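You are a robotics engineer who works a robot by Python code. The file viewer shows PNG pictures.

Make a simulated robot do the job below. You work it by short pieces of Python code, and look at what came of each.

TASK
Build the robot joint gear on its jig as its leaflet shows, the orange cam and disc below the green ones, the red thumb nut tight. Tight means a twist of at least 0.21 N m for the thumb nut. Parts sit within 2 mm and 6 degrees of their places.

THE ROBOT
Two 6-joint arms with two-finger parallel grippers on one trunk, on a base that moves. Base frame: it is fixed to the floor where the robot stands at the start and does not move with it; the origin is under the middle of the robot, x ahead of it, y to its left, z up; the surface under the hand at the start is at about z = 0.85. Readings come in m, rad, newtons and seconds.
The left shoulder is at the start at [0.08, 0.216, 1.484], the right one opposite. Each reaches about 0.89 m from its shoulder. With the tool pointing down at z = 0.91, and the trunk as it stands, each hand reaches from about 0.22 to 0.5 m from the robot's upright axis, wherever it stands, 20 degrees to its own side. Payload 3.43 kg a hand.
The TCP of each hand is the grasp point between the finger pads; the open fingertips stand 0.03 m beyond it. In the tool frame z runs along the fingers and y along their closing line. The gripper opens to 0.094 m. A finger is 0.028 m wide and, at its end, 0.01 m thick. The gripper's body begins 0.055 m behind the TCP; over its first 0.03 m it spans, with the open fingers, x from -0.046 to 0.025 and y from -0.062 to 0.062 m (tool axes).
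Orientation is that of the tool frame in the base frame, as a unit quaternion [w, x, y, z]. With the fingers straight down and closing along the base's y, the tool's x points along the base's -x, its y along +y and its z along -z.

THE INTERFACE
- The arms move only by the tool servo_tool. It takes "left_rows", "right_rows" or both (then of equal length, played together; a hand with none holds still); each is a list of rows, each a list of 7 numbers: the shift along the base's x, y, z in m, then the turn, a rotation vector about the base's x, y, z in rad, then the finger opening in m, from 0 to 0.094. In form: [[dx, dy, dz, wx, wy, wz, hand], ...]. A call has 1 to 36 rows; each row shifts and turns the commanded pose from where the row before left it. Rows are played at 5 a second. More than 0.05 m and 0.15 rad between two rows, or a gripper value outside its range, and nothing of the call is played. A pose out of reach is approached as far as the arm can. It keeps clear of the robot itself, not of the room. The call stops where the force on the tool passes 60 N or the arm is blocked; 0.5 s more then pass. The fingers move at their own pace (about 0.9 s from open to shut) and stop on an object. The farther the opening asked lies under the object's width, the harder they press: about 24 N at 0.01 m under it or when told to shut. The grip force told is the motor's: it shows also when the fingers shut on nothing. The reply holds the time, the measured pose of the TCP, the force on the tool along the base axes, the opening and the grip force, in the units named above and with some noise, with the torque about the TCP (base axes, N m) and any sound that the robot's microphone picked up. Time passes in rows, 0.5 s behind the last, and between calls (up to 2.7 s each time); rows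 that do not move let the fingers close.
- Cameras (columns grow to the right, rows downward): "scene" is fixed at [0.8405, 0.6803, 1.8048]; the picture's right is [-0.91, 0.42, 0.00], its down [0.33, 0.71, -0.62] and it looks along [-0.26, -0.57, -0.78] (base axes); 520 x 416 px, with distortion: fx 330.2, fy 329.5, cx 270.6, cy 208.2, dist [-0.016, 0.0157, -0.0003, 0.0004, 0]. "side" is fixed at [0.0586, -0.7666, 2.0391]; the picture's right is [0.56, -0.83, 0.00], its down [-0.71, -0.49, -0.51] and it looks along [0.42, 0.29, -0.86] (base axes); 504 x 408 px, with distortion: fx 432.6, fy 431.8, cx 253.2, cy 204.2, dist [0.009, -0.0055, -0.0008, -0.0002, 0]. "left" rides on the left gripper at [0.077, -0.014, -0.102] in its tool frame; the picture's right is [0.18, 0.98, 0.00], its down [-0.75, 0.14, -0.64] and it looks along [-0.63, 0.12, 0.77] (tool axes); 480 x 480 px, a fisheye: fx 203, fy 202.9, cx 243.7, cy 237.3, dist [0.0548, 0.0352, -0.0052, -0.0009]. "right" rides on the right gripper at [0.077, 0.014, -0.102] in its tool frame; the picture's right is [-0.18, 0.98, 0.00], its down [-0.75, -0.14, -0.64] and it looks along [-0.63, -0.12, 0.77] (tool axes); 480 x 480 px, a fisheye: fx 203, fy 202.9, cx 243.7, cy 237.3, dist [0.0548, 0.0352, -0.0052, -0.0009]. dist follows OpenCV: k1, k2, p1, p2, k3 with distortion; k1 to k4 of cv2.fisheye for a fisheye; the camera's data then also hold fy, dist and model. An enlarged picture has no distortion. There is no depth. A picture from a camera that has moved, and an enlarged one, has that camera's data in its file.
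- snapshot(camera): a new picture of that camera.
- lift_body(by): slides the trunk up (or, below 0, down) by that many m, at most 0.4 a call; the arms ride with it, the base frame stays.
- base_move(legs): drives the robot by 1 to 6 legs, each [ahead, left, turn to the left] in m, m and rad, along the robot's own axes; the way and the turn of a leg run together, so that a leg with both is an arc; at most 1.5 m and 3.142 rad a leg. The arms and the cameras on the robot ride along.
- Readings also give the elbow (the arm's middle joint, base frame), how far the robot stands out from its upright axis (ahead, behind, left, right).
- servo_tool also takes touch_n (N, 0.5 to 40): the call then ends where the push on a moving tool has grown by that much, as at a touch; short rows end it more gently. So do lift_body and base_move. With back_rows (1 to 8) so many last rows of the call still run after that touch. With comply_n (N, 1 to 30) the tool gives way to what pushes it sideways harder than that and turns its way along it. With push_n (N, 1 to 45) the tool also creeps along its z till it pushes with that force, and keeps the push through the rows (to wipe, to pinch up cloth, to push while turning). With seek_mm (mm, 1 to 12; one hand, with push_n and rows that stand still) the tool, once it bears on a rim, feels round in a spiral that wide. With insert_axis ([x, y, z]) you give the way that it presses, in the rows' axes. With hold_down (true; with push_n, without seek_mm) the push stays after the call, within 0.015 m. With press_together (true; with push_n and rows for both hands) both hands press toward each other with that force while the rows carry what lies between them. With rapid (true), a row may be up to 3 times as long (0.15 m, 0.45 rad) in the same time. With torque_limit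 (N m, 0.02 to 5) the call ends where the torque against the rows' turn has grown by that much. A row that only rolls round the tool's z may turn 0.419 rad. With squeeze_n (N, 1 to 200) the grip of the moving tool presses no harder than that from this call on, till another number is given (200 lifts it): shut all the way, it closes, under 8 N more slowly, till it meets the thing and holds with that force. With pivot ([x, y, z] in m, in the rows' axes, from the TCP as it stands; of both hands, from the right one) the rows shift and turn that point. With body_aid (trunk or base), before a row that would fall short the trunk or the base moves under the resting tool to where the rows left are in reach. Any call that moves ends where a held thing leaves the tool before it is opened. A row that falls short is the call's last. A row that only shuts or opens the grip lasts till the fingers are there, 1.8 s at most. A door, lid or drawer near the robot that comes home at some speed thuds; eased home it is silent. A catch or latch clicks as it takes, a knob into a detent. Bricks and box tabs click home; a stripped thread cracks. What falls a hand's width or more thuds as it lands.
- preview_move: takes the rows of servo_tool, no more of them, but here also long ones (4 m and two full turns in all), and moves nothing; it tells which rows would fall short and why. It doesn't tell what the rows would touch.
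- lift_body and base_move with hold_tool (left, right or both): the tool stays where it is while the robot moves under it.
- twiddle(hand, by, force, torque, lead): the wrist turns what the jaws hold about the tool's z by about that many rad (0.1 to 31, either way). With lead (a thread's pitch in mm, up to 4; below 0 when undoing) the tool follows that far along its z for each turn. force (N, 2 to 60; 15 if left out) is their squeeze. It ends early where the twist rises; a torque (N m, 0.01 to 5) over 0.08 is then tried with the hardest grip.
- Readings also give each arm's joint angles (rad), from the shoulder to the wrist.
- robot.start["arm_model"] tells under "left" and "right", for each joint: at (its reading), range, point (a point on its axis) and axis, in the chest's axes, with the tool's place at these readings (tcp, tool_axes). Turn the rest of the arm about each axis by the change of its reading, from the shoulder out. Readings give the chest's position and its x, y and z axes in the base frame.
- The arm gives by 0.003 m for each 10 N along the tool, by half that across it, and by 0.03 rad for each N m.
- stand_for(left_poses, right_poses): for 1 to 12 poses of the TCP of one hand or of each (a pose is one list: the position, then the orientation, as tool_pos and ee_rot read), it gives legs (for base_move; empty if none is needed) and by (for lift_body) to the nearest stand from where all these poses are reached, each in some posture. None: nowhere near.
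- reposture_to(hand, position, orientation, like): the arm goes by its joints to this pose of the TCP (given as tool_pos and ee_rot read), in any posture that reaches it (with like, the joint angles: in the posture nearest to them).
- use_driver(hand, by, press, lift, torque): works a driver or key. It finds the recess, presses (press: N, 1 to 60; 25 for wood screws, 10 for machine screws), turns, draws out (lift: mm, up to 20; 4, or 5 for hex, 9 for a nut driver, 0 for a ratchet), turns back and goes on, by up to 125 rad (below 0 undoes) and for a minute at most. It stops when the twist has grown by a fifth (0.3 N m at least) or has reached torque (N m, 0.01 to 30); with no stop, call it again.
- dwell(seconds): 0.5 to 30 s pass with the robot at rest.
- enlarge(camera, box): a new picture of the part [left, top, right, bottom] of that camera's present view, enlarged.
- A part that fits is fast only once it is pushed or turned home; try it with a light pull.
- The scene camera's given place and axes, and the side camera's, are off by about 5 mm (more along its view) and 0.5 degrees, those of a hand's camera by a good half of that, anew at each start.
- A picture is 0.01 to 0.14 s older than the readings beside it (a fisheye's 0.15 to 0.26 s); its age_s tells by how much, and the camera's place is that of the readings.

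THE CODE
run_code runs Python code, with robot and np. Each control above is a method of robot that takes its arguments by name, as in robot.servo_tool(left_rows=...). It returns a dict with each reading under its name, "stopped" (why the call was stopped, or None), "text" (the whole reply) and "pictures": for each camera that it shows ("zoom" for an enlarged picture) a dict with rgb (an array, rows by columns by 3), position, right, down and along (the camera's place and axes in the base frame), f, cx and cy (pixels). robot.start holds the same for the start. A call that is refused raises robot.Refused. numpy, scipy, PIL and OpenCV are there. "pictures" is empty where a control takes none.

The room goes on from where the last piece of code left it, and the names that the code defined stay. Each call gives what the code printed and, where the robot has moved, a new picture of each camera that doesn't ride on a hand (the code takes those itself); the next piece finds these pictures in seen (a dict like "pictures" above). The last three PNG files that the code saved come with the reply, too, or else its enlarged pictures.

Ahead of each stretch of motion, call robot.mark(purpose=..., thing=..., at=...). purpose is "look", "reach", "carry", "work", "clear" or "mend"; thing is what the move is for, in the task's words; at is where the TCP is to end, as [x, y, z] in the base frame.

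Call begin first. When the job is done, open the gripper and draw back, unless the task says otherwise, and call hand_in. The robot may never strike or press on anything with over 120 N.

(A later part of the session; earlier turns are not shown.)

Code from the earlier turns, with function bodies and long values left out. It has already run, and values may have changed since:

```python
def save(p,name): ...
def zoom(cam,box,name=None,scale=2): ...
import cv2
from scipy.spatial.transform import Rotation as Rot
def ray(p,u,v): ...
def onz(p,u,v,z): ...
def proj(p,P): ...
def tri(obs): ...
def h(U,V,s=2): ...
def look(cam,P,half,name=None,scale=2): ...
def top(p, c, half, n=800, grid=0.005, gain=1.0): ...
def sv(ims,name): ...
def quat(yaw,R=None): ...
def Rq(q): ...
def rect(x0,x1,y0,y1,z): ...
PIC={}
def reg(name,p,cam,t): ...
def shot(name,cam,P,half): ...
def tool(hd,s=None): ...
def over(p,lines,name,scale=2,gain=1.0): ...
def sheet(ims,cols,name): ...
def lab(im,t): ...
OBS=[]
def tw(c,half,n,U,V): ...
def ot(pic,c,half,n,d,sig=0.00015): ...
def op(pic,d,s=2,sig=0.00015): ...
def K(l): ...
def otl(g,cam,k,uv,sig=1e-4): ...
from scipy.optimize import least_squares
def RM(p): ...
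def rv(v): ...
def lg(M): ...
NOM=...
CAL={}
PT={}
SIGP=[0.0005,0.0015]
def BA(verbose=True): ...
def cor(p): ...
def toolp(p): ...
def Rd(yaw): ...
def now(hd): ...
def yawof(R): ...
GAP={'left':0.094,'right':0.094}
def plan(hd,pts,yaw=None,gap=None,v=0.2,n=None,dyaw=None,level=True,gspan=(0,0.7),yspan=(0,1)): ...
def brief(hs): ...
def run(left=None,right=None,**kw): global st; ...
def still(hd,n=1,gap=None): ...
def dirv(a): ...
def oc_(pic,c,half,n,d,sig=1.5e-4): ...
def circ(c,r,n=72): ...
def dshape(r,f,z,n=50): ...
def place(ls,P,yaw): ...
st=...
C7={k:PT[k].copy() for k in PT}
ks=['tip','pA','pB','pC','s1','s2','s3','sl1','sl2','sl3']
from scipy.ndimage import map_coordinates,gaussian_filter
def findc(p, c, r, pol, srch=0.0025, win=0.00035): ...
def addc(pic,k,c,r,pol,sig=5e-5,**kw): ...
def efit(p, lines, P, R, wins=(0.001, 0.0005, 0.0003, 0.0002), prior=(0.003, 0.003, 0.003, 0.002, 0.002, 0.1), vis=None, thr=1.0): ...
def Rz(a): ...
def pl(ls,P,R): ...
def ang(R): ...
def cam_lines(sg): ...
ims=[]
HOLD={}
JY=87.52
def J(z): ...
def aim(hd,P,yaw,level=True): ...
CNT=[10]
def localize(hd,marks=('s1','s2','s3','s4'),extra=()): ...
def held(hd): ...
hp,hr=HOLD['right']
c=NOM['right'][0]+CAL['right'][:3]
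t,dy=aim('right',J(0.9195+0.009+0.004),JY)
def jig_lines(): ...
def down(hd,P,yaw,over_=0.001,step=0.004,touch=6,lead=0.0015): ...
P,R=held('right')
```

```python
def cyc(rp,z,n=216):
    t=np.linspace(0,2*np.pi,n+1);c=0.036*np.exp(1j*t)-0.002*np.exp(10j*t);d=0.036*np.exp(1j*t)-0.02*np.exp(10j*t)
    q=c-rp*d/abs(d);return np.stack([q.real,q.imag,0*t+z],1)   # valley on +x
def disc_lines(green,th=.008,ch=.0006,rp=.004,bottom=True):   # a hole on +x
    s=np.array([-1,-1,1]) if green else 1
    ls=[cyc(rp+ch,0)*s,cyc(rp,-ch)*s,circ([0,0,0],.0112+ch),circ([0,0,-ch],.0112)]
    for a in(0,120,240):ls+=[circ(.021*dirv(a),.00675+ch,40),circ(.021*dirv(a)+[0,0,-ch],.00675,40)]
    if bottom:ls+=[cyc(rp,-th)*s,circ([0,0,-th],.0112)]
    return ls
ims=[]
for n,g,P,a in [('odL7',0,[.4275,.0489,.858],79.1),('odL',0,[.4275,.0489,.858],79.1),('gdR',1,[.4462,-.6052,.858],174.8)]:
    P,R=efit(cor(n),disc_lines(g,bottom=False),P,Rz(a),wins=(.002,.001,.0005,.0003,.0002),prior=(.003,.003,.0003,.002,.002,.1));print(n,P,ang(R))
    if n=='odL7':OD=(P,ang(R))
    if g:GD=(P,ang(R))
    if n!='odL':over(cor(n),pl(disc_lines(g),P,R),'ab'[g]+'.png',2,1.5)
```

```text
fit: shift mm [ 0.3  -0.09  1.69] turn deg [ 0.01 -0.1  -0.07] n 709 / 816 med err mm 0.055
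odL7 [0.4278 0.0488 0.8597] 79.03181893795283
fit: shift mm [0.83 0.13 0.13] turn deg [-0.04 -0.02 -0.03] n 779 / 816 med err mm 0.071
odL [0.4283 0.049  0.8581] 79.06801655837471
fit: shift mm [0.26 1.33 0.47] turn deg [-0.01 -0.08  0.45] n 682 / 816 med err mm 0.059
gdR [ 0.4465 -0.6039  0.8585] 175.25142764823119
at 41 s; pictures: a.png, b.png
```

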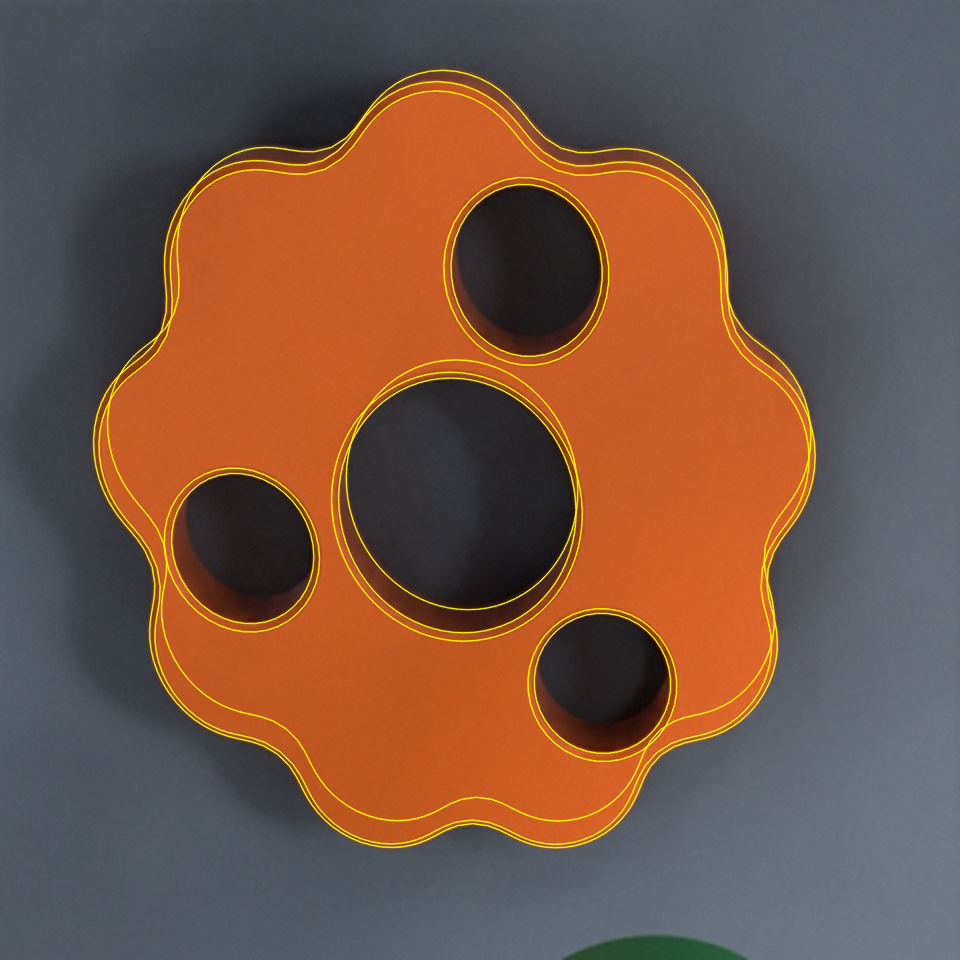

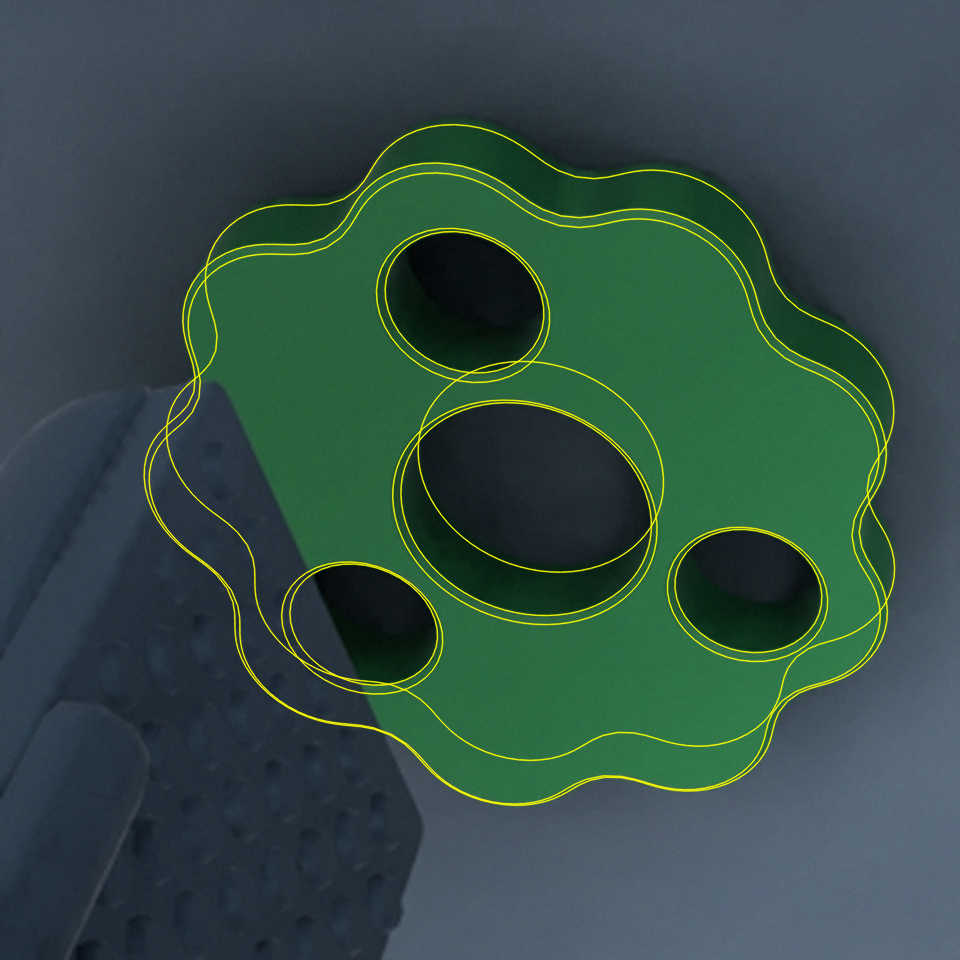

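```python
T,R=now('right')
td=np.array([0.428,0.0489,0.8835])
robot.mark(purpose='clear',thing='orange cam',at=(T+[0,0,0.05]).tolist())
run(right=still('right',1,0.029))
rr=plan('right',[T+[0,0,0.03],T+[0,0,0.048],[0.46,-0.22,0.975],[0.435,0.0,0.955],td+[0,0,0.025],td],69.05,0.082,n=22,gspan=(0.35,0.7),yspan=(0.3,0.85))
TL,_=now('left')
lr=plan('left',[[0.44,0.245,1.0]],n=11)+still('left',11)
t=robot.preview_move(left_rows=lr,right_rows=rr)['text'];print(t)
if t.startswith('every'):
    robot.mark(purpose='reach',thing='orange disc',at=td.tolist())
    run(lr,rr)
    shot('odR','right',[.428,.049,.859],0.04)
    P,R=efit(cor('odR'),disc_lines(0,rp=.00385,bottom=False),[.428,.049,.859],Rz(79.05),wins=(.003,.002,.001,.0005,.0003,.0002),prior=(.003,.003,.001,.002,.002,.1));print(P,ang(R),now('right')[0],yawof(now('right')[1]))
    shot('jD9','side',J(0.89),0.04)
    sheet([over(cor('odR'),pl(disc_lines(0,.0085,rp=.00385),P,R),None,1.5,1.5),over(cor('jD9'),pl(cam_lines(-1),J(0.8878),Rz(JY))+jig_lines(),None,1.77,1.5)[:720,80:800]],2,'a.png')
```

```text
clock: 41.5
right_tool_pos: [0.465, -0.278, 0.9095]
right_ee_rot: [0.001, -0.694, 0.719, -0.001]
right_contact_force: [-0.8, 0.7, 0.4]
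right_mean force: [-0.19, -0.02, 0.81]
right_ft_torque: [-0.01, 0.02, 0.0]
right_finger_gap: 0.0292
right_finger_force: 0.7
right_joint angles: [-0.099, -0.243, 0.0, 1.904, 0.0, -1.658, -1.459]
right joints allow a turn about the tool's z of: [4.363, -1.396]
chest position: [0.1208, -0.0815, 1.4843]
right hand would fall short: row 18, 19 (row 18: the arm would meet the robot's body; short by 0.004 m and 0.0 rad; no clear posture reaches the last pose from here; it does with the base 0.0 m ahead and 0.1 to the left; it does with the tool turned by [0.192, 0.489, 0.0] rad about the base axes; with body_aid the robot looks for a place from which the rows are in reach)
at 42 s; pictures: scene, side
```

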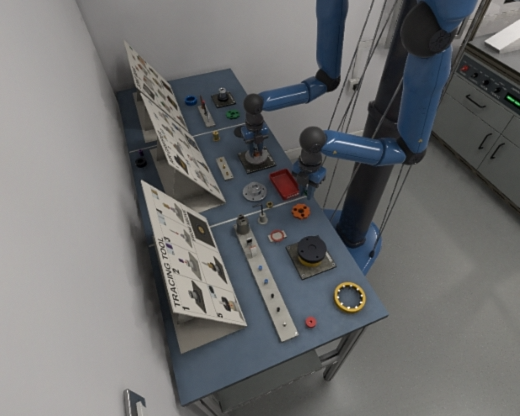

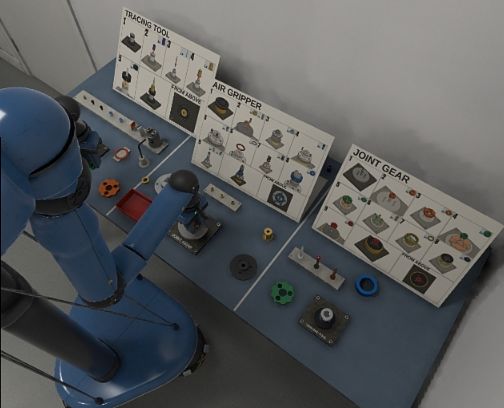

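```python
T,R=now('right')
def pv(tgt,yaw,left=None):
    d=np.array(tgt)-T
    rows=[[0,0,.06,0,0,0,.03],[d[0],d[1],0,0,0,np.radians(yaw-yawof(R)),.08],[0,0,d[2]-.06,0,0,0,.08]]
    kw={}
    if left is not None:kw['left_rows']=[[*left,0,0,0,0],[0]*7,[0]*7]
    print(tgt,yaw,left,robot.preview_move(right_rows=[[float(a) for a in r] for r in rows],**kw)['text'][:260])
pv(td,69);pv(td,69,[0,.174,0]);pv(td,69,[0,.35,0]);pv(td,29,[0,.35,0]);pv(td+[0,-.04,0],69,[0,.35,0]);pv(td+[0.04,0,0],69,[0,.35,0]);pv(td+[0,0,0.06],69,[0,.35,0])
print(robot.stand_for(right_poses=[td.tolist()+quat(69)])['text'])
zoom('scene',[290,0,520,200],'a.png');
```

```text
[0.428  0.0489 0.8835] 69 None right hand would fall short: row 2, 3 (row 2: the arm would meet the other arm; short by 0.063 m and 0.07 rad; no clear posture reaches the last pose from here; it does with the base 0.0 m ahead and 0.1 to the left; it does with the tool turned by [0.192, 0.48
[0.428  0.0489 0.8835] 69 [0, 0.174, 0] right hand would fall short: row 2, 3 (row 2: the arm would meet the robot's body; short by 0.004 m and 0.0 rad; no clear posture reaches the last pose from here; it does with the base 0.0 m ahead and 0.1 to the left; it does with the tool turned by [0.192, 0.
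[0.428  0.0489 0.8835] 69 [0, 0.35, 0] right hand would fall short: row 2, 3 (row 2: the arm would meet the robot's body; short by 0.004 m and 0.0 rad; no clear posture reaches the last pose from here; it does with the base 0.0 m ahead and 0.1 to the left; it does with the tool turned by [0.192, 0.
[0.428  0.0489 0.8835] 29 [0, 0.35, 0] right hand would fall short: row 2, 3 (row 2: the arm would meet the robot's body; short by 0.004 m and 0.017 rad; no clear posture reaches the last pose from here; it does with the base 0.0 m ahead and 0.1 to the left; it does with the tool turned by [0.14, 0
[0.428  0.0089 0.8835] 69 [0, 0.35, 0] every row is in reach
[0.468  0.0489 0.8835] 69 [0, 0.35, 0] every row is in reach
[0.428  0.0489 0.9435] 69 [0, 0.35, 0] right hand would fall short: row 2, 3 (row 2: the arm would meet the robot's body; short by 0.004 m and 0.0 rad; no clear posture reaches the last pose from here; it does with the base 0.0 m ahead and 0.1 to the left; it does with the tool turned by [0.471, 0.
legs: [[0.0, 0.075, 0.0]]
by: 0.0
at 42 s; pictures: scene, side, a.png
```

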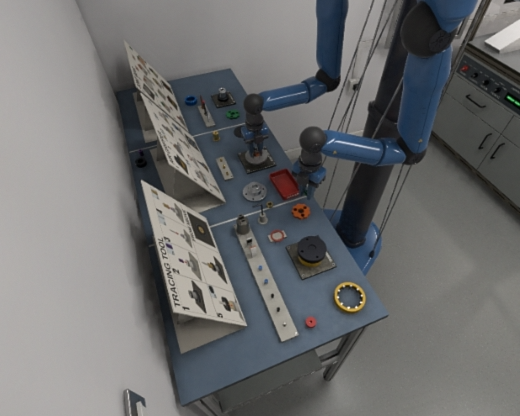

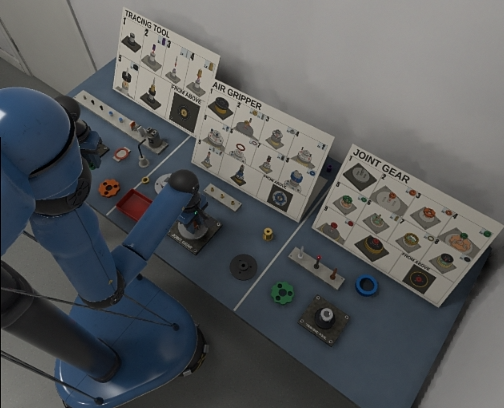

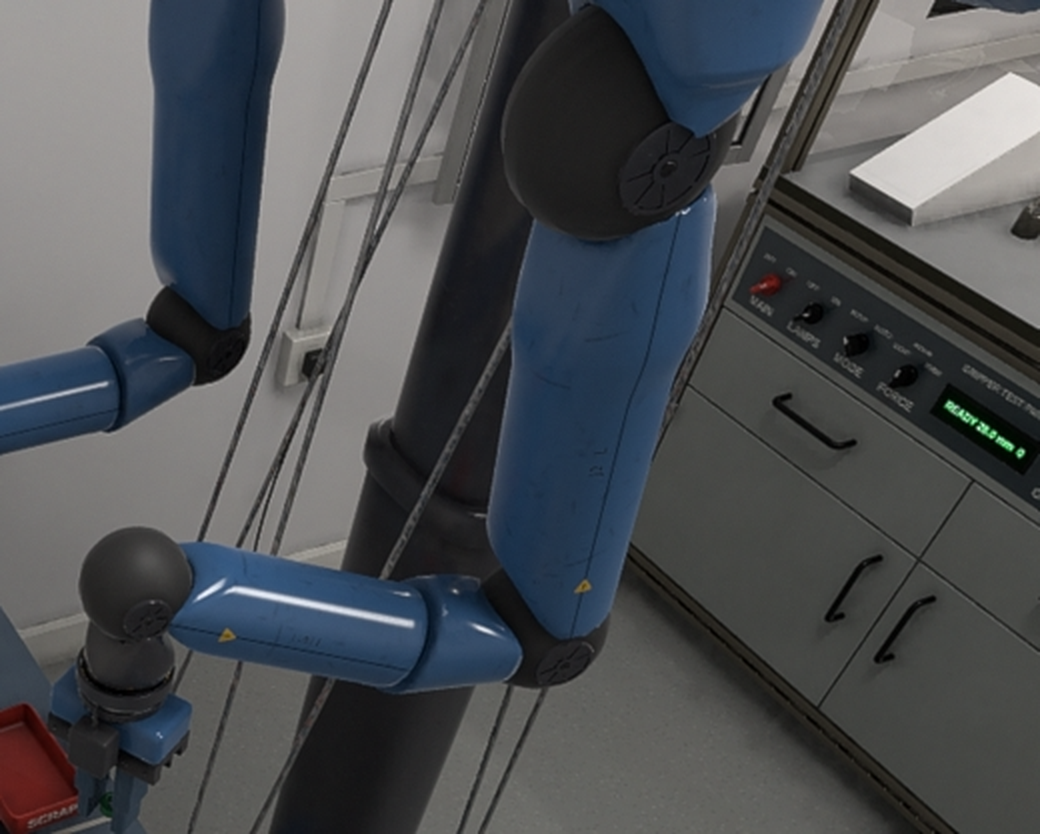

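```python
T,R=now('right')
run(plan('left',[[0.47,0.24,1.0]],n=7),plan('right',[T+[0,0,0.058]],n=7,level=False))
robot.mark(purpose='reach',thing='orange disc',at=td.tolist())
st=robot.base_move(legs=[[-0.03,0,0]]);brief(['right'])
rr=plan('right',[[0.432,-0.03,0.955],td+[0,-0.004,0.025],td],69.05,0.082,n=15,gspan=(0.,0.5),yspan=(0.,0.8))
t=robot.preview_move(right_rows=rr)['text'];print(t)
if t.startswith('every'):
    run(right=rr)
    shot('odR','right',[.428,.049,.859],0.04)
    P,R=efit(cor('odR'),disc_lines(0,rp=.00385,bottom=False),[.428,.049,.859],Rz(79.05),wins=(.003,.002,.001,.0005,.0003,.0002),prior=(.003,.003,.001,.002,.002,.1));print(P,ang(R),now('right')[0],yawof(now('right')[1]))
    shot('jD9','side',J(0.89),0.04)
    sheet([over(cor('odR'),pl(disc_lines(0,.0085,rp=.00385),P,R),None,1.5,1.5),over(cor('jD9'),pl(cam_lines(-1),J(0.8878),Rz(JY))+jig_lines(),None,1.77,1.5)[:720,80:800]],2,'a.png')
```

```text
clock: 43.4
left_tool_pos: [0.4694, 0.2409, 1.0003]
left_ee_rot: [-0.001, -0.246, 0.969, 0.001]
left_contact_force: [0.4, -0.1, 0.0]
left_ft_torque: [-0.03, 0.0, 0.0]
left_finger_gap: 0.0213
left_finger_force: 24.2
left_joint angles: [0.412, -0.164, 0.0, 2.119, -0.002, -1.958, 0.108]
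right_tool_pos: [0.4667, -0.2762, 0.967]
right_ee_rot: [0.002, -0.694, 0.719, -0.002]
right_contact_force: [0.1, -0.5, 0.1]
right_ft_torque: [0.0, 0.02, -0.02]
right_finger_gap: 0.0292
right_finger_force: 0.0
right_joint angles: [-0.099, -0.23, 0.0, 2.077, 0.0, -1.841, -1.459]
left joints allow a turn about the tool's z of: [2.967, -2.793]
right joints allow a turn about the tool's z of: [4.363, -1.396]
chest position: [0.121, -0.0817, 1.4843]
clock: 44.9
right_tool_pos: [0.4321, -0.2765, 0.9704]
right_ee_rot: [0.001, -0.694, 0.719, -0.001]
right_contact_force: [-0.2, 0.2, 0.2]
right_ft_torque: [0.02, -0.01, 0.01]
right_finger_gap: 0.0292
right_finger_force: 0.0
right_joint angles: [-0.099, -0.229, 0.0, 2.075, 0.0, -1.848, -1.461]
chest position: [0.0862, -0.0803, 1.4822]
every row is in reach
clock: 48.3
right_tool_pos: [0.4324, 0.0481, 0.8821]
right_ee_rot: [0.002, -0.567, 0.824, -0.001]
right_contact_force: [0.9, -0.3, 0.0]
right_ft_torque: [0.0, 0.02, 0.0]
right_finger_gap: 0.0818
right_finger_force: 0.1
right_joint angles: [-0.941, 0.232, 0.0, 1.292, 0.0, -1.52, -0.288]
right joints allow a turn about the tool's z of: [3.142, -2.618]
chest position: [0.092, -0.08, 1.4835]
fit: shift mm [ 0.28  1.41 -1.16] turn deg [ 0.06 -0.09  0.22] n 778 / 816 med err mm 0.059
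[0.4283 0.0504 0.8578] 79.26960517609274 [0.432  0.0486 0.8824] 69.03440481754905
at 48 s; pictures: scene, side, a.png
```

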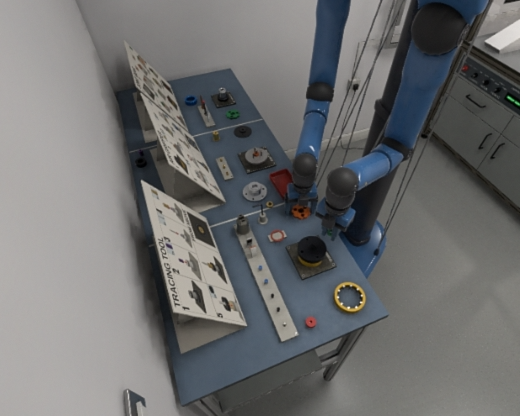

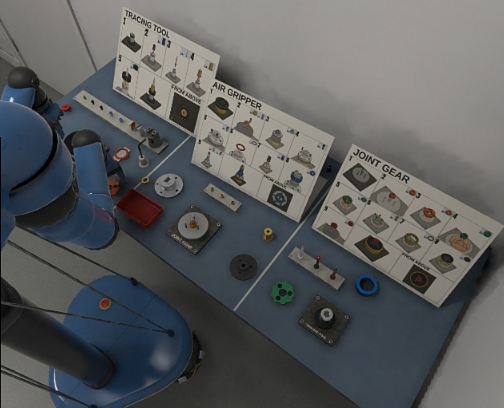

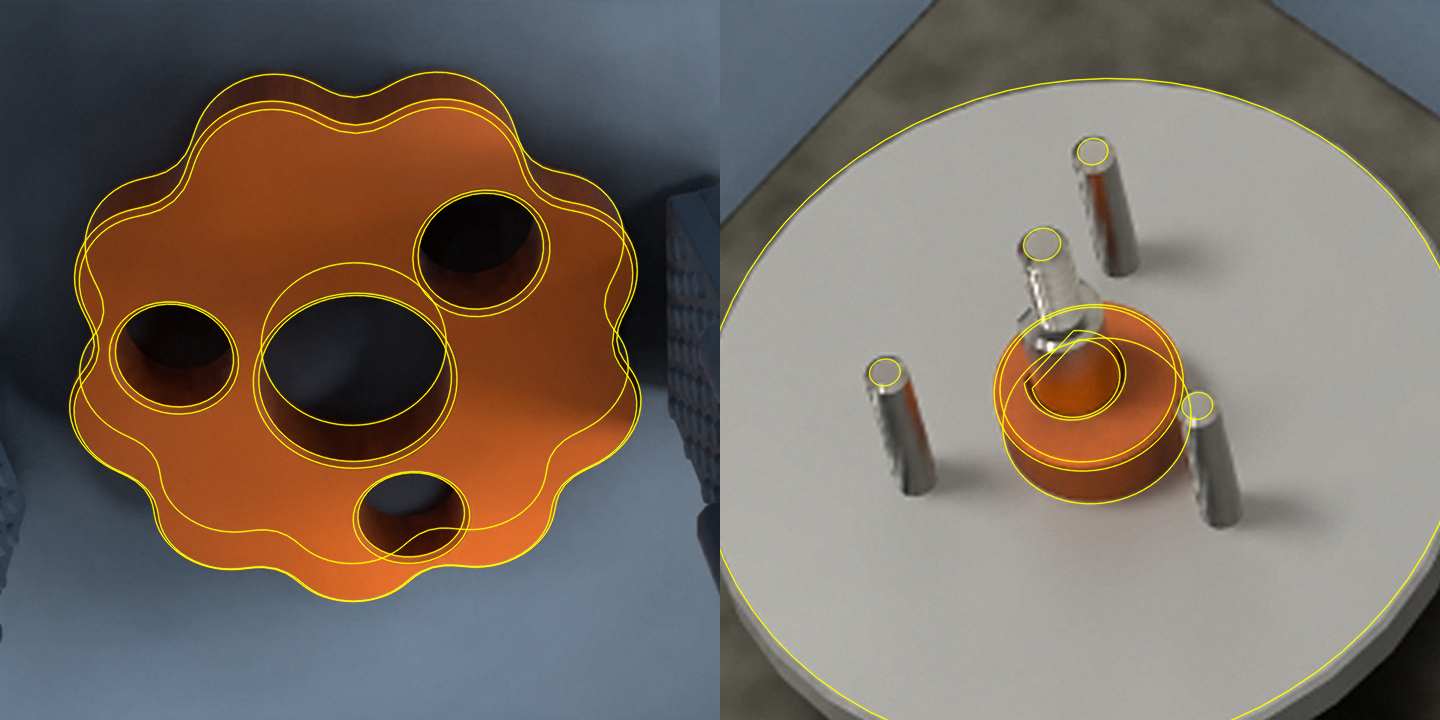

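```python
T,Rt=now('right')
run(right=plan('right',[[P[0],P[1],T[2]-0.0013]],dyaw=0.2,gap=0.076,n=2,level=False)+still('right',2,0.0))
DL=[disc_lines(g,.0085,rp=.00385) for g in(0,1)]
def grab(hd,name,lines,P,R,half,prior=(.003,.003,.002,.002,.002,.1),**kw):
    shot(name,hd,P,half);P,R=efit(cor(name),lines,P,R,prior=prior,**kw);T,Rt=toolp(name)
    HOLD[hd]=(Rt.T@(P-T),Rt.T@R);print('in tool',HOLD[hd][0]*1e3,ang(HOLD[hd][1]),HOLD[hd][1][:,2]);return P,R
W5=(.002,.001,.0005,.0003,.0002)
P,R=grab('right','od2',DL[0][:-2],P,R,0.04,wins=W5)
if 0.063<st['right_finger_gap']<0.069:
    ODT=J(0.8873)-0.002*dirv(JY)
    t,dy=aim('right',ODT+[0,0,0.03],JY-60)
    robot.mark(purpose='carry',thing='orange disc',at=(t-[0,0,0.03]).tolist())
    T,_=now('right')
    run(right=plan('right',[T+[0.001,-0.003,0.035],[0.44,-0.03,0.96],[0.462,-0.24,0.972],t+[0,0,0.018],t],dyaw=dy,n=17,yspan=(0.15,0.85)))
    localize('right')
    P,R=grab('right','od3',DL[0][:-2],*held('right'),0.04);print('disc-seat',(P-ODT)*1e3,ang(R),R[:,2])
    shot('odS3','scene',J(0.91),0.045)
    sheet([over(cor('odS3'),pl(DL[0],P,R)+jig_lines(),None,1.73,1.5)[:720,90:810],over(cor('od3'),pl(DL[0],P,R)+jig_lines(),None,1.5,1.5)],2,'a.png')
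```

```text
clock: 49.8
right_tool_pos: [0.4283, 0.0498, 0.8816]
right_ee_rot: [0.0, -0.567, 0.824, 0.003]
right_contact_force: [1.0, 0.2, 1.0]
right_mean force: [-0.08, 0.26, 0.77]
right_ft_torque: [-0.03, -0.09, -0.02]
right_finger_gap: 0.0658
right_finger_force: 24.4
right_joint angles: [-0.946, 0.23, 0.0, 1.288, 0.005, -1.517, -0.283]
right joints allow a turn about the tool's z of: [3.142, -2.618]
chest position: [0.0919, -0.0802, 1.4835]
fit: shift mm [-1.26 -0.01  0.42] turn deg [0.03 0.06 0.02] n 765 / 816 med err mm 0.055
in tool [ 0.2995  0.5433 22.4733] 169.76690808834445 [-0.0018  0.0049 -1.    ]
clock: 53.7
right_tool_pos: [0.4674, -0.2732, 0.9388]
right_ee_rot: [-0.001, -0.153, 0.988, -0.001]
right_contact_force: [0.4, 0.1, -0.5]
right_ft_torque: [0.01, 0.01, -0.01]
right_finger_gap: 0.0658
right_finger_force: 23.8
right_joint angles: [-0.106, -0.15, 0.0, 1.916, -0.002, -1.768, -0.225]
right joints allow a turn about the tool's z of: [3.142, -2.793]
chest position: [0.0921, -0.0804, 1.4835]
s1r13 s1 [0.92 0.65] 2.57 1.0 True
s2r13 s2 [0.74 0.49] 2.57 1.0 True
s3r13 s3 [-2.98  1.08] 2.58 0.3 False
s4r13 s4 [0.97 0.83] 2.55 0.96 True
localized [-0.69 -0.59 -0.04  0.05  2.12  1.29] chi2 12.6
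fit: shift mm [ 0.07 -0.05 -0.21] turn deg [ 0.01  0.07 -0.  ] n 764 / 816 med err mm 0.067
in tool [ 0.2514  0.4762 22.6806] 169.76711951449985 [-0.003   0.0044 -1.    ]
disc-seat [ 0.0067 -0.3929 29.5974] 27.768509572826797 [0.0051 0.0074 1.    ]
at 54 s; pictures: scene, side, a.png
```

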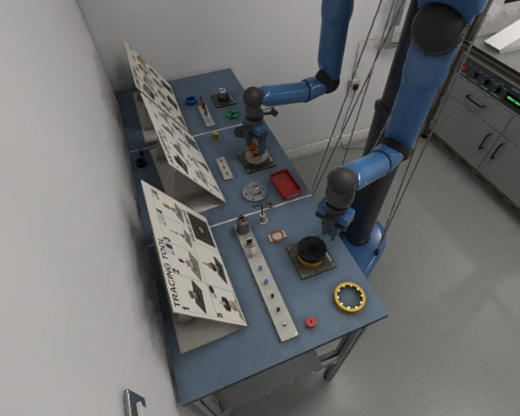

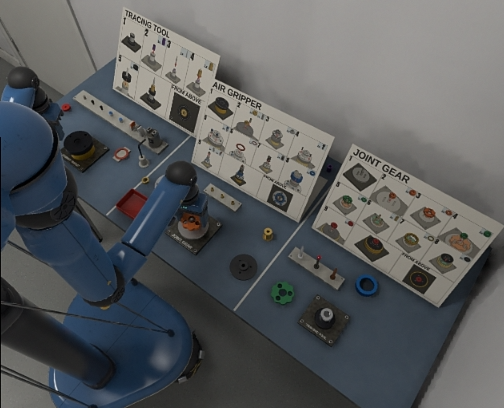

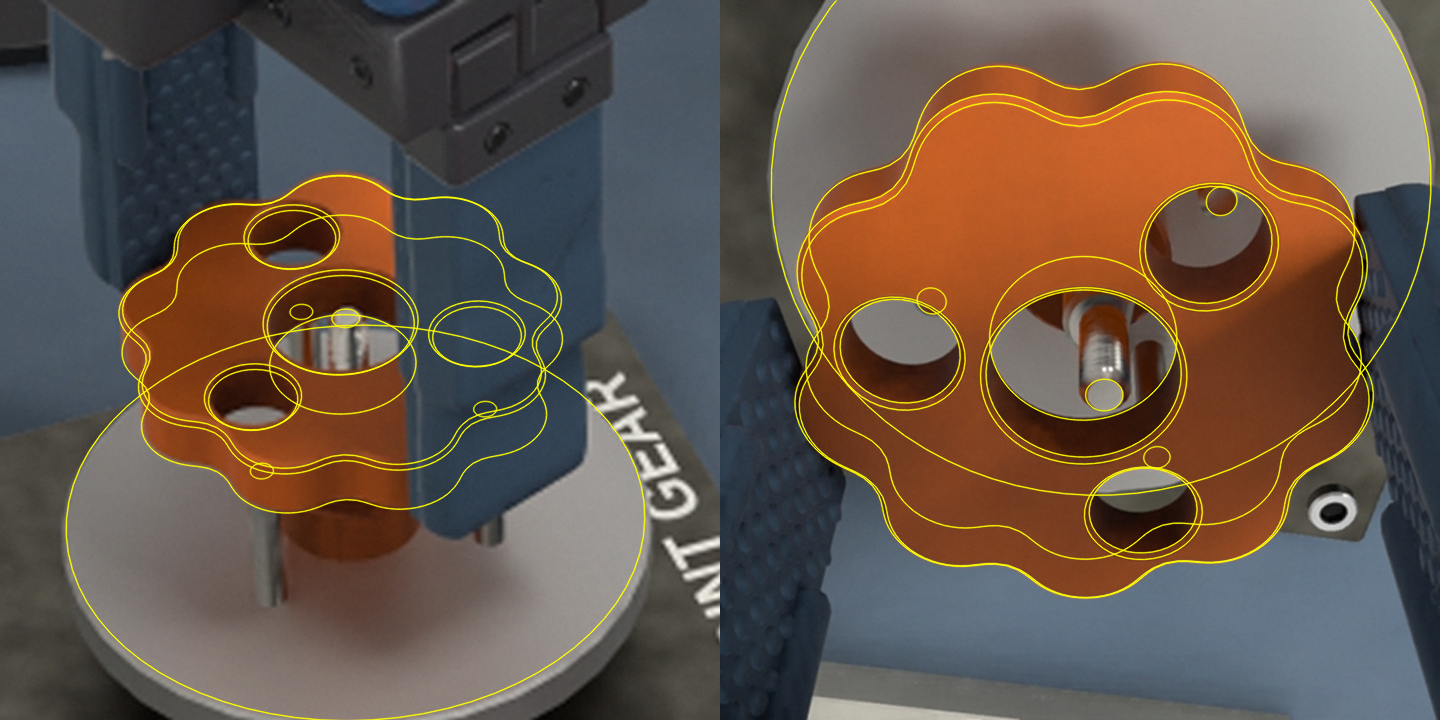

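```python
down('right',ODT,JY-60,over_=0.002)
localize('right',('s1','s2','s4'))
P,R=grab('right','od4',DL[0][:-2],*held('right'),0.04);print('disc-seat',(P-ODT)*1e3,ang(R),R[:,2])
shot('odS4','scene',J(0.89),0.045)
sheet([over(cor('odS4'),jig_lines(),None,1.73,1.5)[:720,90:810],over(cor('od4'),jig_lines(),None,1.5,1.5)],2,'a.png')
```

```text
correct [ -0.01   0.39 -29.6 ] -0.25
clock: 56.2
right_tool_pos: [0.4668, -0.2708, 0.9107]
right_ee_rot: [-0.001, -0.149, 0.989, 0.0]
right_contact_force: [0.0, 0.9, 1.3]
right_ft_torque: [0.03, -0.02, 0.0]
right_finger_gap: 0.0658
right_finger_force: 24.3
right_joint angles: [-0.108, -0.152, 0.0, 1.826, 0.0, -1.676, -0.213]
right joints allow a turn about the tool's z of: [3.142, -2.793]
chest position: [0.0919, -0.0802, 1.4835]
stopped in row 9 (right hand): the force on the tool changed by as much as was asked; the commanded pose now lies on the row's line, as far along as the tool got
s1r14 s1 [0.43 1.19] 2.59 1.0 True
s2r14 s2 [0.19 1.64] 2.58 1.0 True
s4r14 s4 [1.04 2.02] 2.57 0.99 True
localized [-0.15 -1.39 -0.81  0.58  2.    1.95] chi2 24.7
fit: shift mm [-0.06 -0.01  0.12] turn deg [ 0.05 -0.04  0.01] n 748 / 816 med err mm 0.086
in tool [ 0.31    0.484  22.5635] 169.7604906937199 [-0.0022  0.0038 -1.    ]
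disc-seat [0.19   0.5739 0.2988] 27.268117769593587 [0.0043 0.0056 1.    ]
at 56 s; pictures: scene, side, a.png
```

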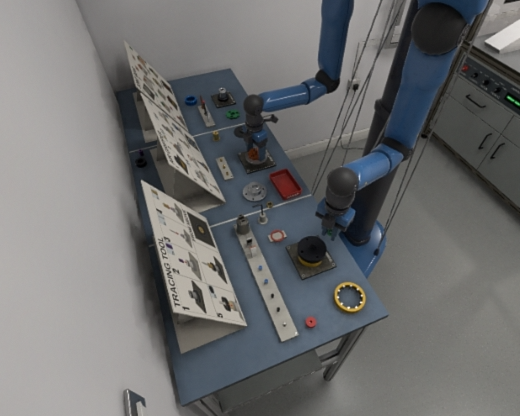

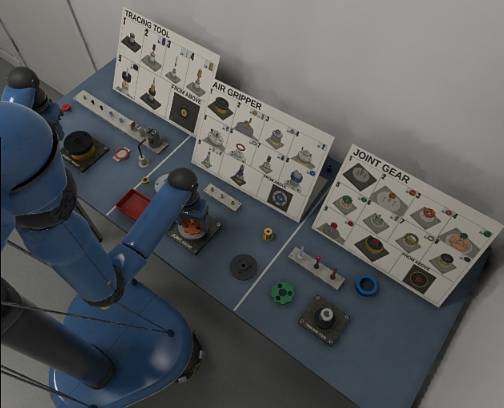

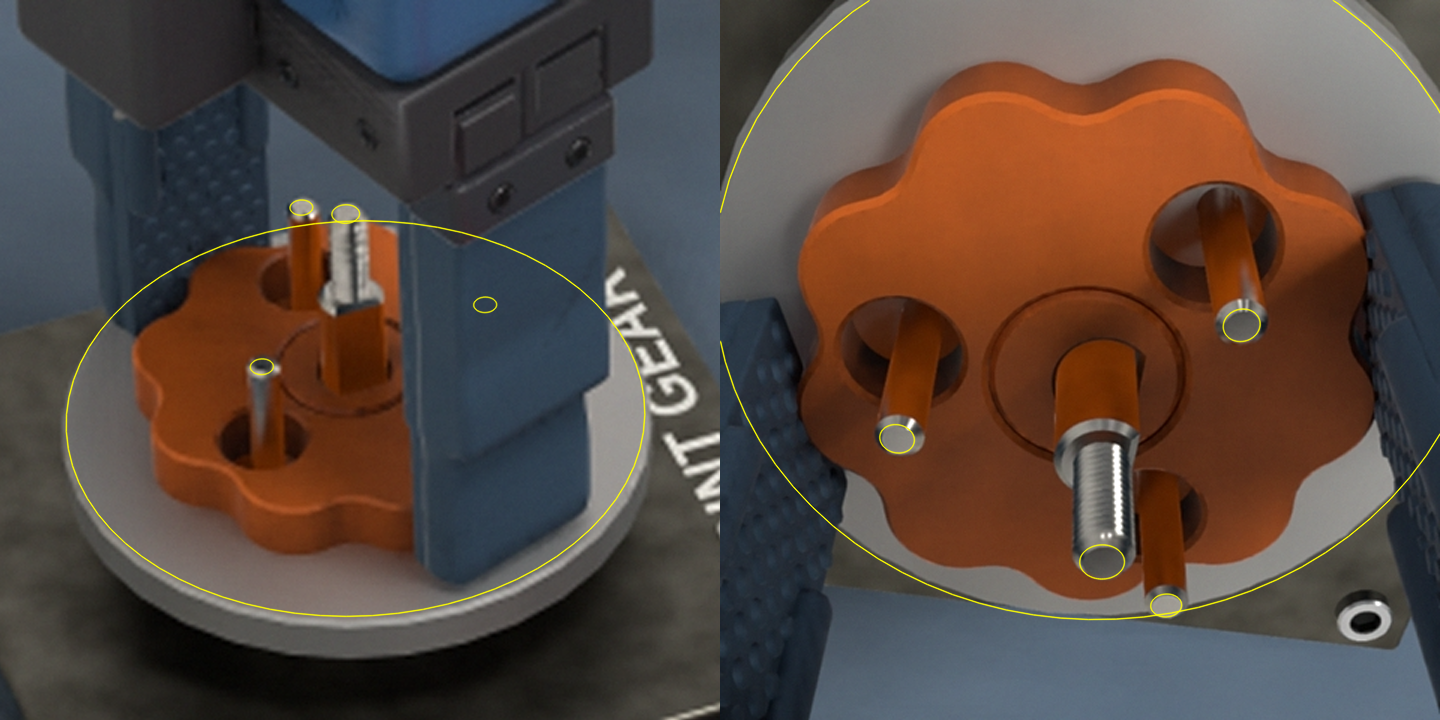

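```python
def reBA(verbose=False):
    keep={(PIC[o[0]]['cam'],PIC[o[0]]['t']) for o in OBS};allp=dict(PIC)
    for n in list(PIC):
        if (PIC[n]['cam'],PIC[n]['t']) not in keep: del PIC[n]
    try:BA(verbose)
    finally:PIC.update(allp)
SIGP[:]=[0.0009,0.0015]
reBA(True);print(J(0),PT['tip'],PT['pA'],PT['s1'])
P,R=efit(cor('gL4'),cam_lines(1),PT['gc']-0.002*dirv(-30.5),Rz(-30.5),prior=(.003,.003,.0002,.002,.002,.1));T,Rt=toolp('gL4');HOLD['left']=(Rt.T@(P-T),Rt.T@R);print(P,HOLD['left'][0])
P,R=grab('left','gc1',cam_lines(1),*held('left'),0.018,prior=(.003,.003,.0003,.002,.002,.1))
sheet([over(cor('gc1'),pl(cam_lines(1),P,R),None,1.5,1.7),top(cor(shot('gdD2','side',[.4465,-.604,.86],0.11)),[.4465,-.604,.859],0.1,720,0.02,1.5)],2,'a.png')
```

```text
chi2 292.1084388084756 366
scene [-7.81 -7.2  -2.42 -3.85 -3.04  0.97] +- [1.58 0.78 1.37 0.94 1.28 0.85]
side [ 0.14  0.75 -4.34  2.36  1.73 -0.53] +- [1.55 0.92 1.86 1.23 0.95 0.55]
left [-1.79  2.31  1.18 -1.58  1.34 -3.15] +- [0.27 0.12 0.94 0.87 0.72 0.54]
right [-1.51 -0.24  2.91  0.51  3.69  0.2 ] +- [0.26 0.13 0.94 0.74 0.69 0.49]
gleft [-0.45 -1.07 -0.39 -0.7   0.38  0.16] +- [0.45 0.45 0.44 0.9  0.89 0.86]
gright [-0.16  0.28  0.95 -0.63 -0.59  0.16] +- [0.32 0.32 0.32 0.65 0.65 0.63]
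tool [ 24.28  38.93  21.36 -63.35  13.67  47.13  29.4 ] +- [0.28 0.25 0.14 0.92 0.06 0.15 0.89]
('right', 12.5) [ 0.99 -0.39  0.1  -0.46 -1.07 -3.83]
('right', 35.8) [-0.44  1.04 -0.36 -0.04 -0.45  1.02]
('right', 37.4) [-0.26 -0.51 -1.21 -0.34 -0.55  1.2 ]
('right', 40.7) [ 0.55  0.13 -0.    0.09 -0.32 -0.31]
('right', 53.7) [-0.99  0.79  0.85 -0.84  0.33  0.34]
('right', 56.2) [-0.12 -0.64 -0.47  0.44  0.07  1.02]
bad []
[ 0.4659 -0.2696  0.    ] [ 0.4659 -0.2697  0.9197] [ 0.4482 -0.2583  0.9041] [ 0.4088 -0.3201  0.861 ]
fit: shift mm [-0.04  0.11  0.17] turn deg [0.02 0.02 1.79] n 293 / 344 med err mm 0.033
[0.9086 0.4172 0.8592] [ 0.0091 -0.0017  0.0226]
fit: shift mm [-0.03  0.02  0.18] turn deg [-0.03  0.02 -0.41] n 301 / 344 med err mm 0.03
in tool [ 9.0904 -1.6809 22.4081] 118.74168712686038 [-0.0066  0.0002 -1.    ]
at 56 s; pictures: a.png
```

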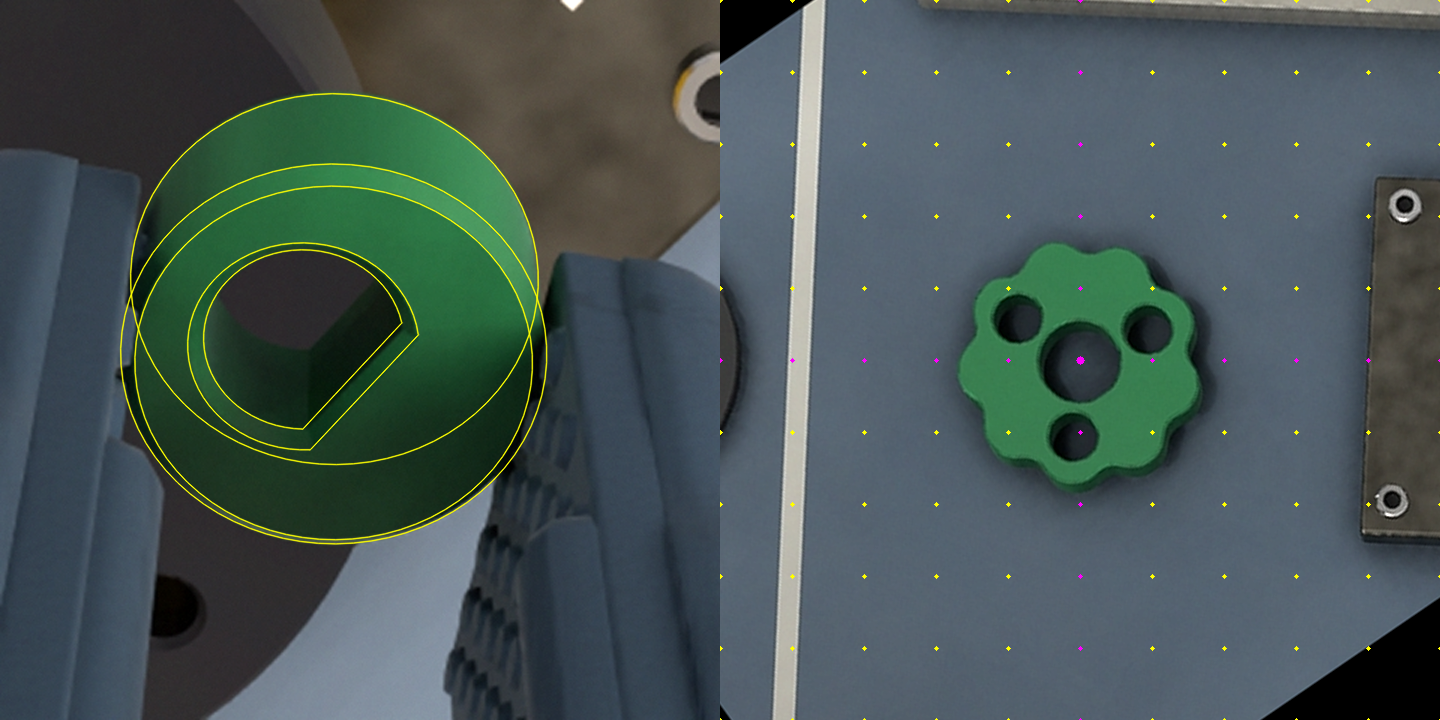

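```python
T,R=now('right')
tgd=np.array([0.4465,-0.604,0.8835])
robot.mark(purpose='clear',thing='orange disc',at=(T+[0,0,0.05]).tolist())
run(right=still('right',1,0.080))
t,dy=aim('left',J(0.9197+0.013),JY)
rr=plan('right',[T+[0,0,0.03],T+[0,-0.001,0.049],[0.46,-0.33,0.972],[0.448,-0.56,0.945],tgd+[0,0,0.025],tgd],5.2,0.082,n=20,yspan=(0.3,0.85))+still('right',4)
lr=still('left',6)+plan('left',[[0.468,-0.2,0.985],t+[0,0.002,0.012],t],dyaw=dy,n=18)
tx=robot.preview_move(left_rows=lr,right_rows=rr)['text'];print(tx)
if tx.startswith('every'):
    robot.mark(purpose='carry',thing='green cam',at=[float(t[0]),float(t[1]),0.919])
    run(lr,rr)
    localize('left');P,R=grab('left','gc2',cam_lines(1),*held('left'),0.03,prior=(.003,.003,.0001,.002,.002,.01));print('cam-shaft',(P-J(0.9197))*1e3,ang(R),R[:,2])
    shot('gS8','scene',J(0.915),0.035)
    sheet([over(cor('gS8'),pl(cam_lines(1),P,R)+jig_lines(),None,1.73,1.5)[:720,90:810],over(cor('gc2'),pl(cam_lines(1),P,R)+jig_lines(),None,1.5,1.5)],2,'a.png')
    shot('gR8','right',J(0.915),0.04);over(cor('gR8'),pl(cam_lines(1),P,R)+jig_lines(),'b.png',1.5,1.5)
```

```text
clock: 56.9
right_tool_pos: [0.4648, -0.2722, 0.9102]
right_ee_rot: [-0.001, -0.149, 0.989, 0.0]
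right_contact_force: [-0.5, -0.1, -0.3]
right_mean force: [0.14, 0.1, 0.3]
right_ft_torque: [-0.01, 0.02, 0.02]
right_finger_gap: 0.0805
right_finger_force: 0.0
right_joint angles: [-0.106, -0.155, 0.0, 1.827, 0.0, -1.676, -0.215]
right joints allow a turn about the tool's z of: [3.142, -2.793]
chest position: [0.0919, -0.0803, 1.4835]
every row is in reach
clock: 62.1
left_tool_pos: [0.4743, -0.2653, 0.9538]
left_ee_rot: [0.001, -0.226, 0.974, 0.001]
left_contact_force: [-0.5, -0.1, 0.2]
left_ft_torque: [0.01, -0.03, 0.0]
left_finger_gap: 0.0213
left_finger_force: 23.8
left_joint angles: [-0.908, 0.408, 0.0, 1.258, -0.003, -1.669, 1.386]
right_tool_pos: [0.4475, -0.6041, 0.8843]
right_ee_rot: [0.0, -0.048, 0.999, 0.002]
right_contact_force: [0.0, -0.3, -0.9]
right_ft_torque: [0.02, 0.01, 0.03]
right_finger_gap: 0.0805
right_finger_force: 0.0
right_joint angles: [0.805, 0.176, 0.0, 1.372, 0.0, -1.548, -0.927]
left joints allow a turn about the tool's z of: [4.363, -1.571]
right joints allow a turn about the tool's z of: [3.84, -2.094]
chest position: [0.0935, -0.0798, 1.4835]
s1l15 s1 [-0.62  0.02] 2.55 1.0 True
s2l15 s2 [-0.44 -0.71] 2.54 1.0 True
s3l15 s3 [-1.24 -0.16] 2.53 1.0 True
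s4l15 s4 [-0.97 -0.8 ] 2.53 1.0 True
localized [ 0.54  0.23  1.09  0.03  0.39 -1.69] chi2 15.2
fit: shift mm [ 0.05  0.   -0.02] turn deg [-0.02  0.02  0.05] n 300 / 344 med err mm 0.039
in tool [ 9.0448 -1.7033 22.4243] 118.68918956391417 [-0.0072  0.0004 -1.    ]
cam-shaft [ 0.5192 -0.4011 13.1567] 87.55166293529297 [0.005 0.001 1.   ]
Traceback (most recent call last):
  File "code37", line 15, in <module>
    shot('gR8','right',J(0.915),0.04);over(cor('gR8'),pl(cam_lines(1),P,R)+jig_lines(),'b.png',1.5,1.5)
    ~~~~^^^^^^^^^^^^^^^^^^^^^^^^^^^^^
  File "code14", line 8, in shot
    return reg(name,look(cam,P,half),cam,st['clock'])
                    ~~~~^^^^^^^^^^^^
  File "code8", line 10, in look
    z=zoom(cam,box,name,scale); z['cam']=cam
  File "code2", line 2, in zoom
    r=robot.enlarge(camera=cam,box=box);p=r['pictures']['zoom']
Refused: 511 is not a number from 0 to 480
at 62 s; pictures: scene, side, a.png
```

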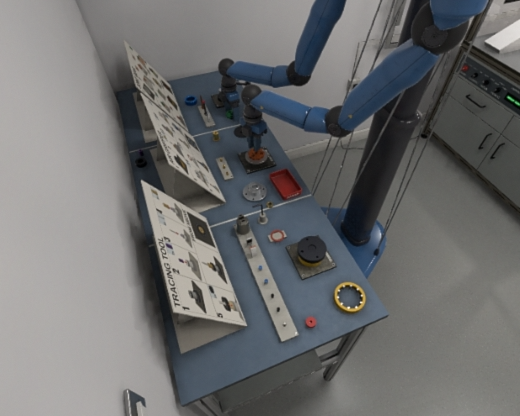

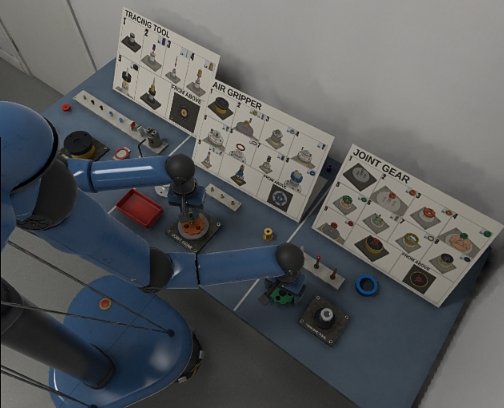

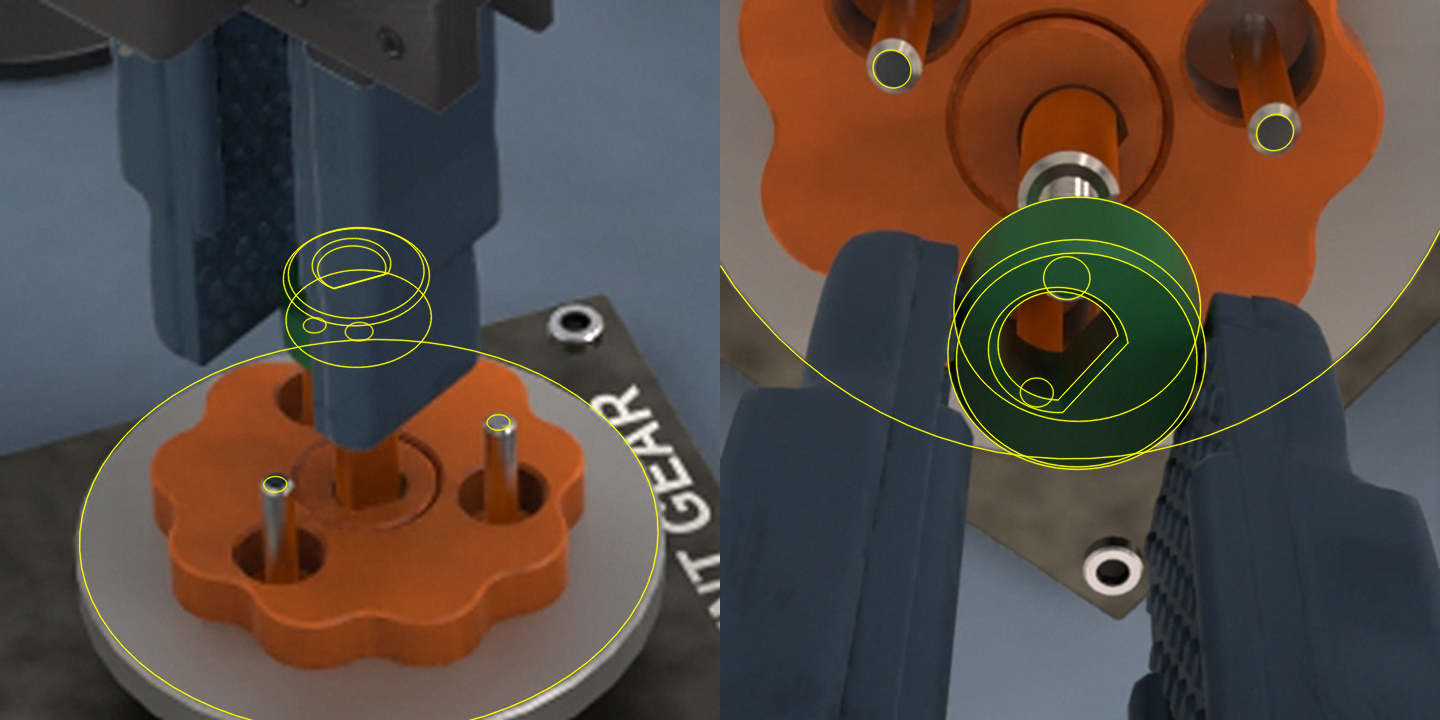

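```python
down('left',J(0.897),JY,over_=0.002)
localize('left');P,R=held('left');print('cam-seat',(P-J(0.897))*1e3,ang(R))
shot('gD9','side',J(0.895),0.035);shot('gL9','left',J(0.895),0.035)
sheet([over(cor('gD9'),pl(cam_lines(1),P,R)+jig_lines(),None,1.77,1.5)[:720,90:810],over(cor('gL9'),pl(cam_lines(1),P,R)+jig_lines(),None,1.5,1.5)],2,'a.png')
shot('gd1','right',[.4465,-.604,.8585],0.04)
Pg,Rg=efit(cor('gd1'),DL[1][:-2],[.4465,-.604,.8585],Rz(55.2),wins=(.003,)+W5,prior=(.003,.003,.001,.002,.002,.1));print(Pg,ang(Rg),now('right')[0],yawof(now('right')[1]))
over(cor('gd1'),pl(DL[1],Pg,Rg),'b.png',1.3,1.6);
```

```text
correct [ -0.52   0.4  -35.86] -0.03
clock: 64.2
left_tool_pos: [0.4732, -0.264, 0.9366]
left_ee_rot: [0.0, -0.226, 0.974, 0.002]
left_contact_force: [-0.1, -0.1, -0.2]
left_ft_torque: [-0.01, 0.01, 0.01]
left_finger_gap: 0.0213
left_finger_force: 23.5
left_joint angles: [-0.908, 0.408, 0.0, 1.201, -0.003, -1.611, 1.388]
left joints allow a turn about the tool's z of: [4.363, -1.571]
chest position: [0.0934, -0.0796, 1.4835]
stopped in row 8 (left hand): the force on the tool changed by as much as was asked; the commanded pose now lies on the row's line, as far along as the tool got
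s1l16 s1 [-1.31  0.41] 2.58 1.0 True
s2l16 s2 [-1.06  1.03] 2.58 1.0 True
s3l16 s3 [-0.57  0.16] 2.56 1.0 True
s4l16 s4 [-0.22  0.84] 2.56 1.0 True
localized [ 1.14 -0.28 -1.11  0.56  0.54 -1.76] chi2 21.9
cam-seat [-0.053  -0.3672 15.8812] 87.54407661875896
fit: shift mm [-1.22  0.3   0.66] turn deg [-0.   -0.02  0.03] n 751 / 816 med err mm 0.06
[ 0.4453 -0.6037  0.8592] 55.23202303473267 [ 0.4476 -0.6036  0.8842] 5.556421061527692
at 64 s; pictures: scene, side, a.png, b.png
```

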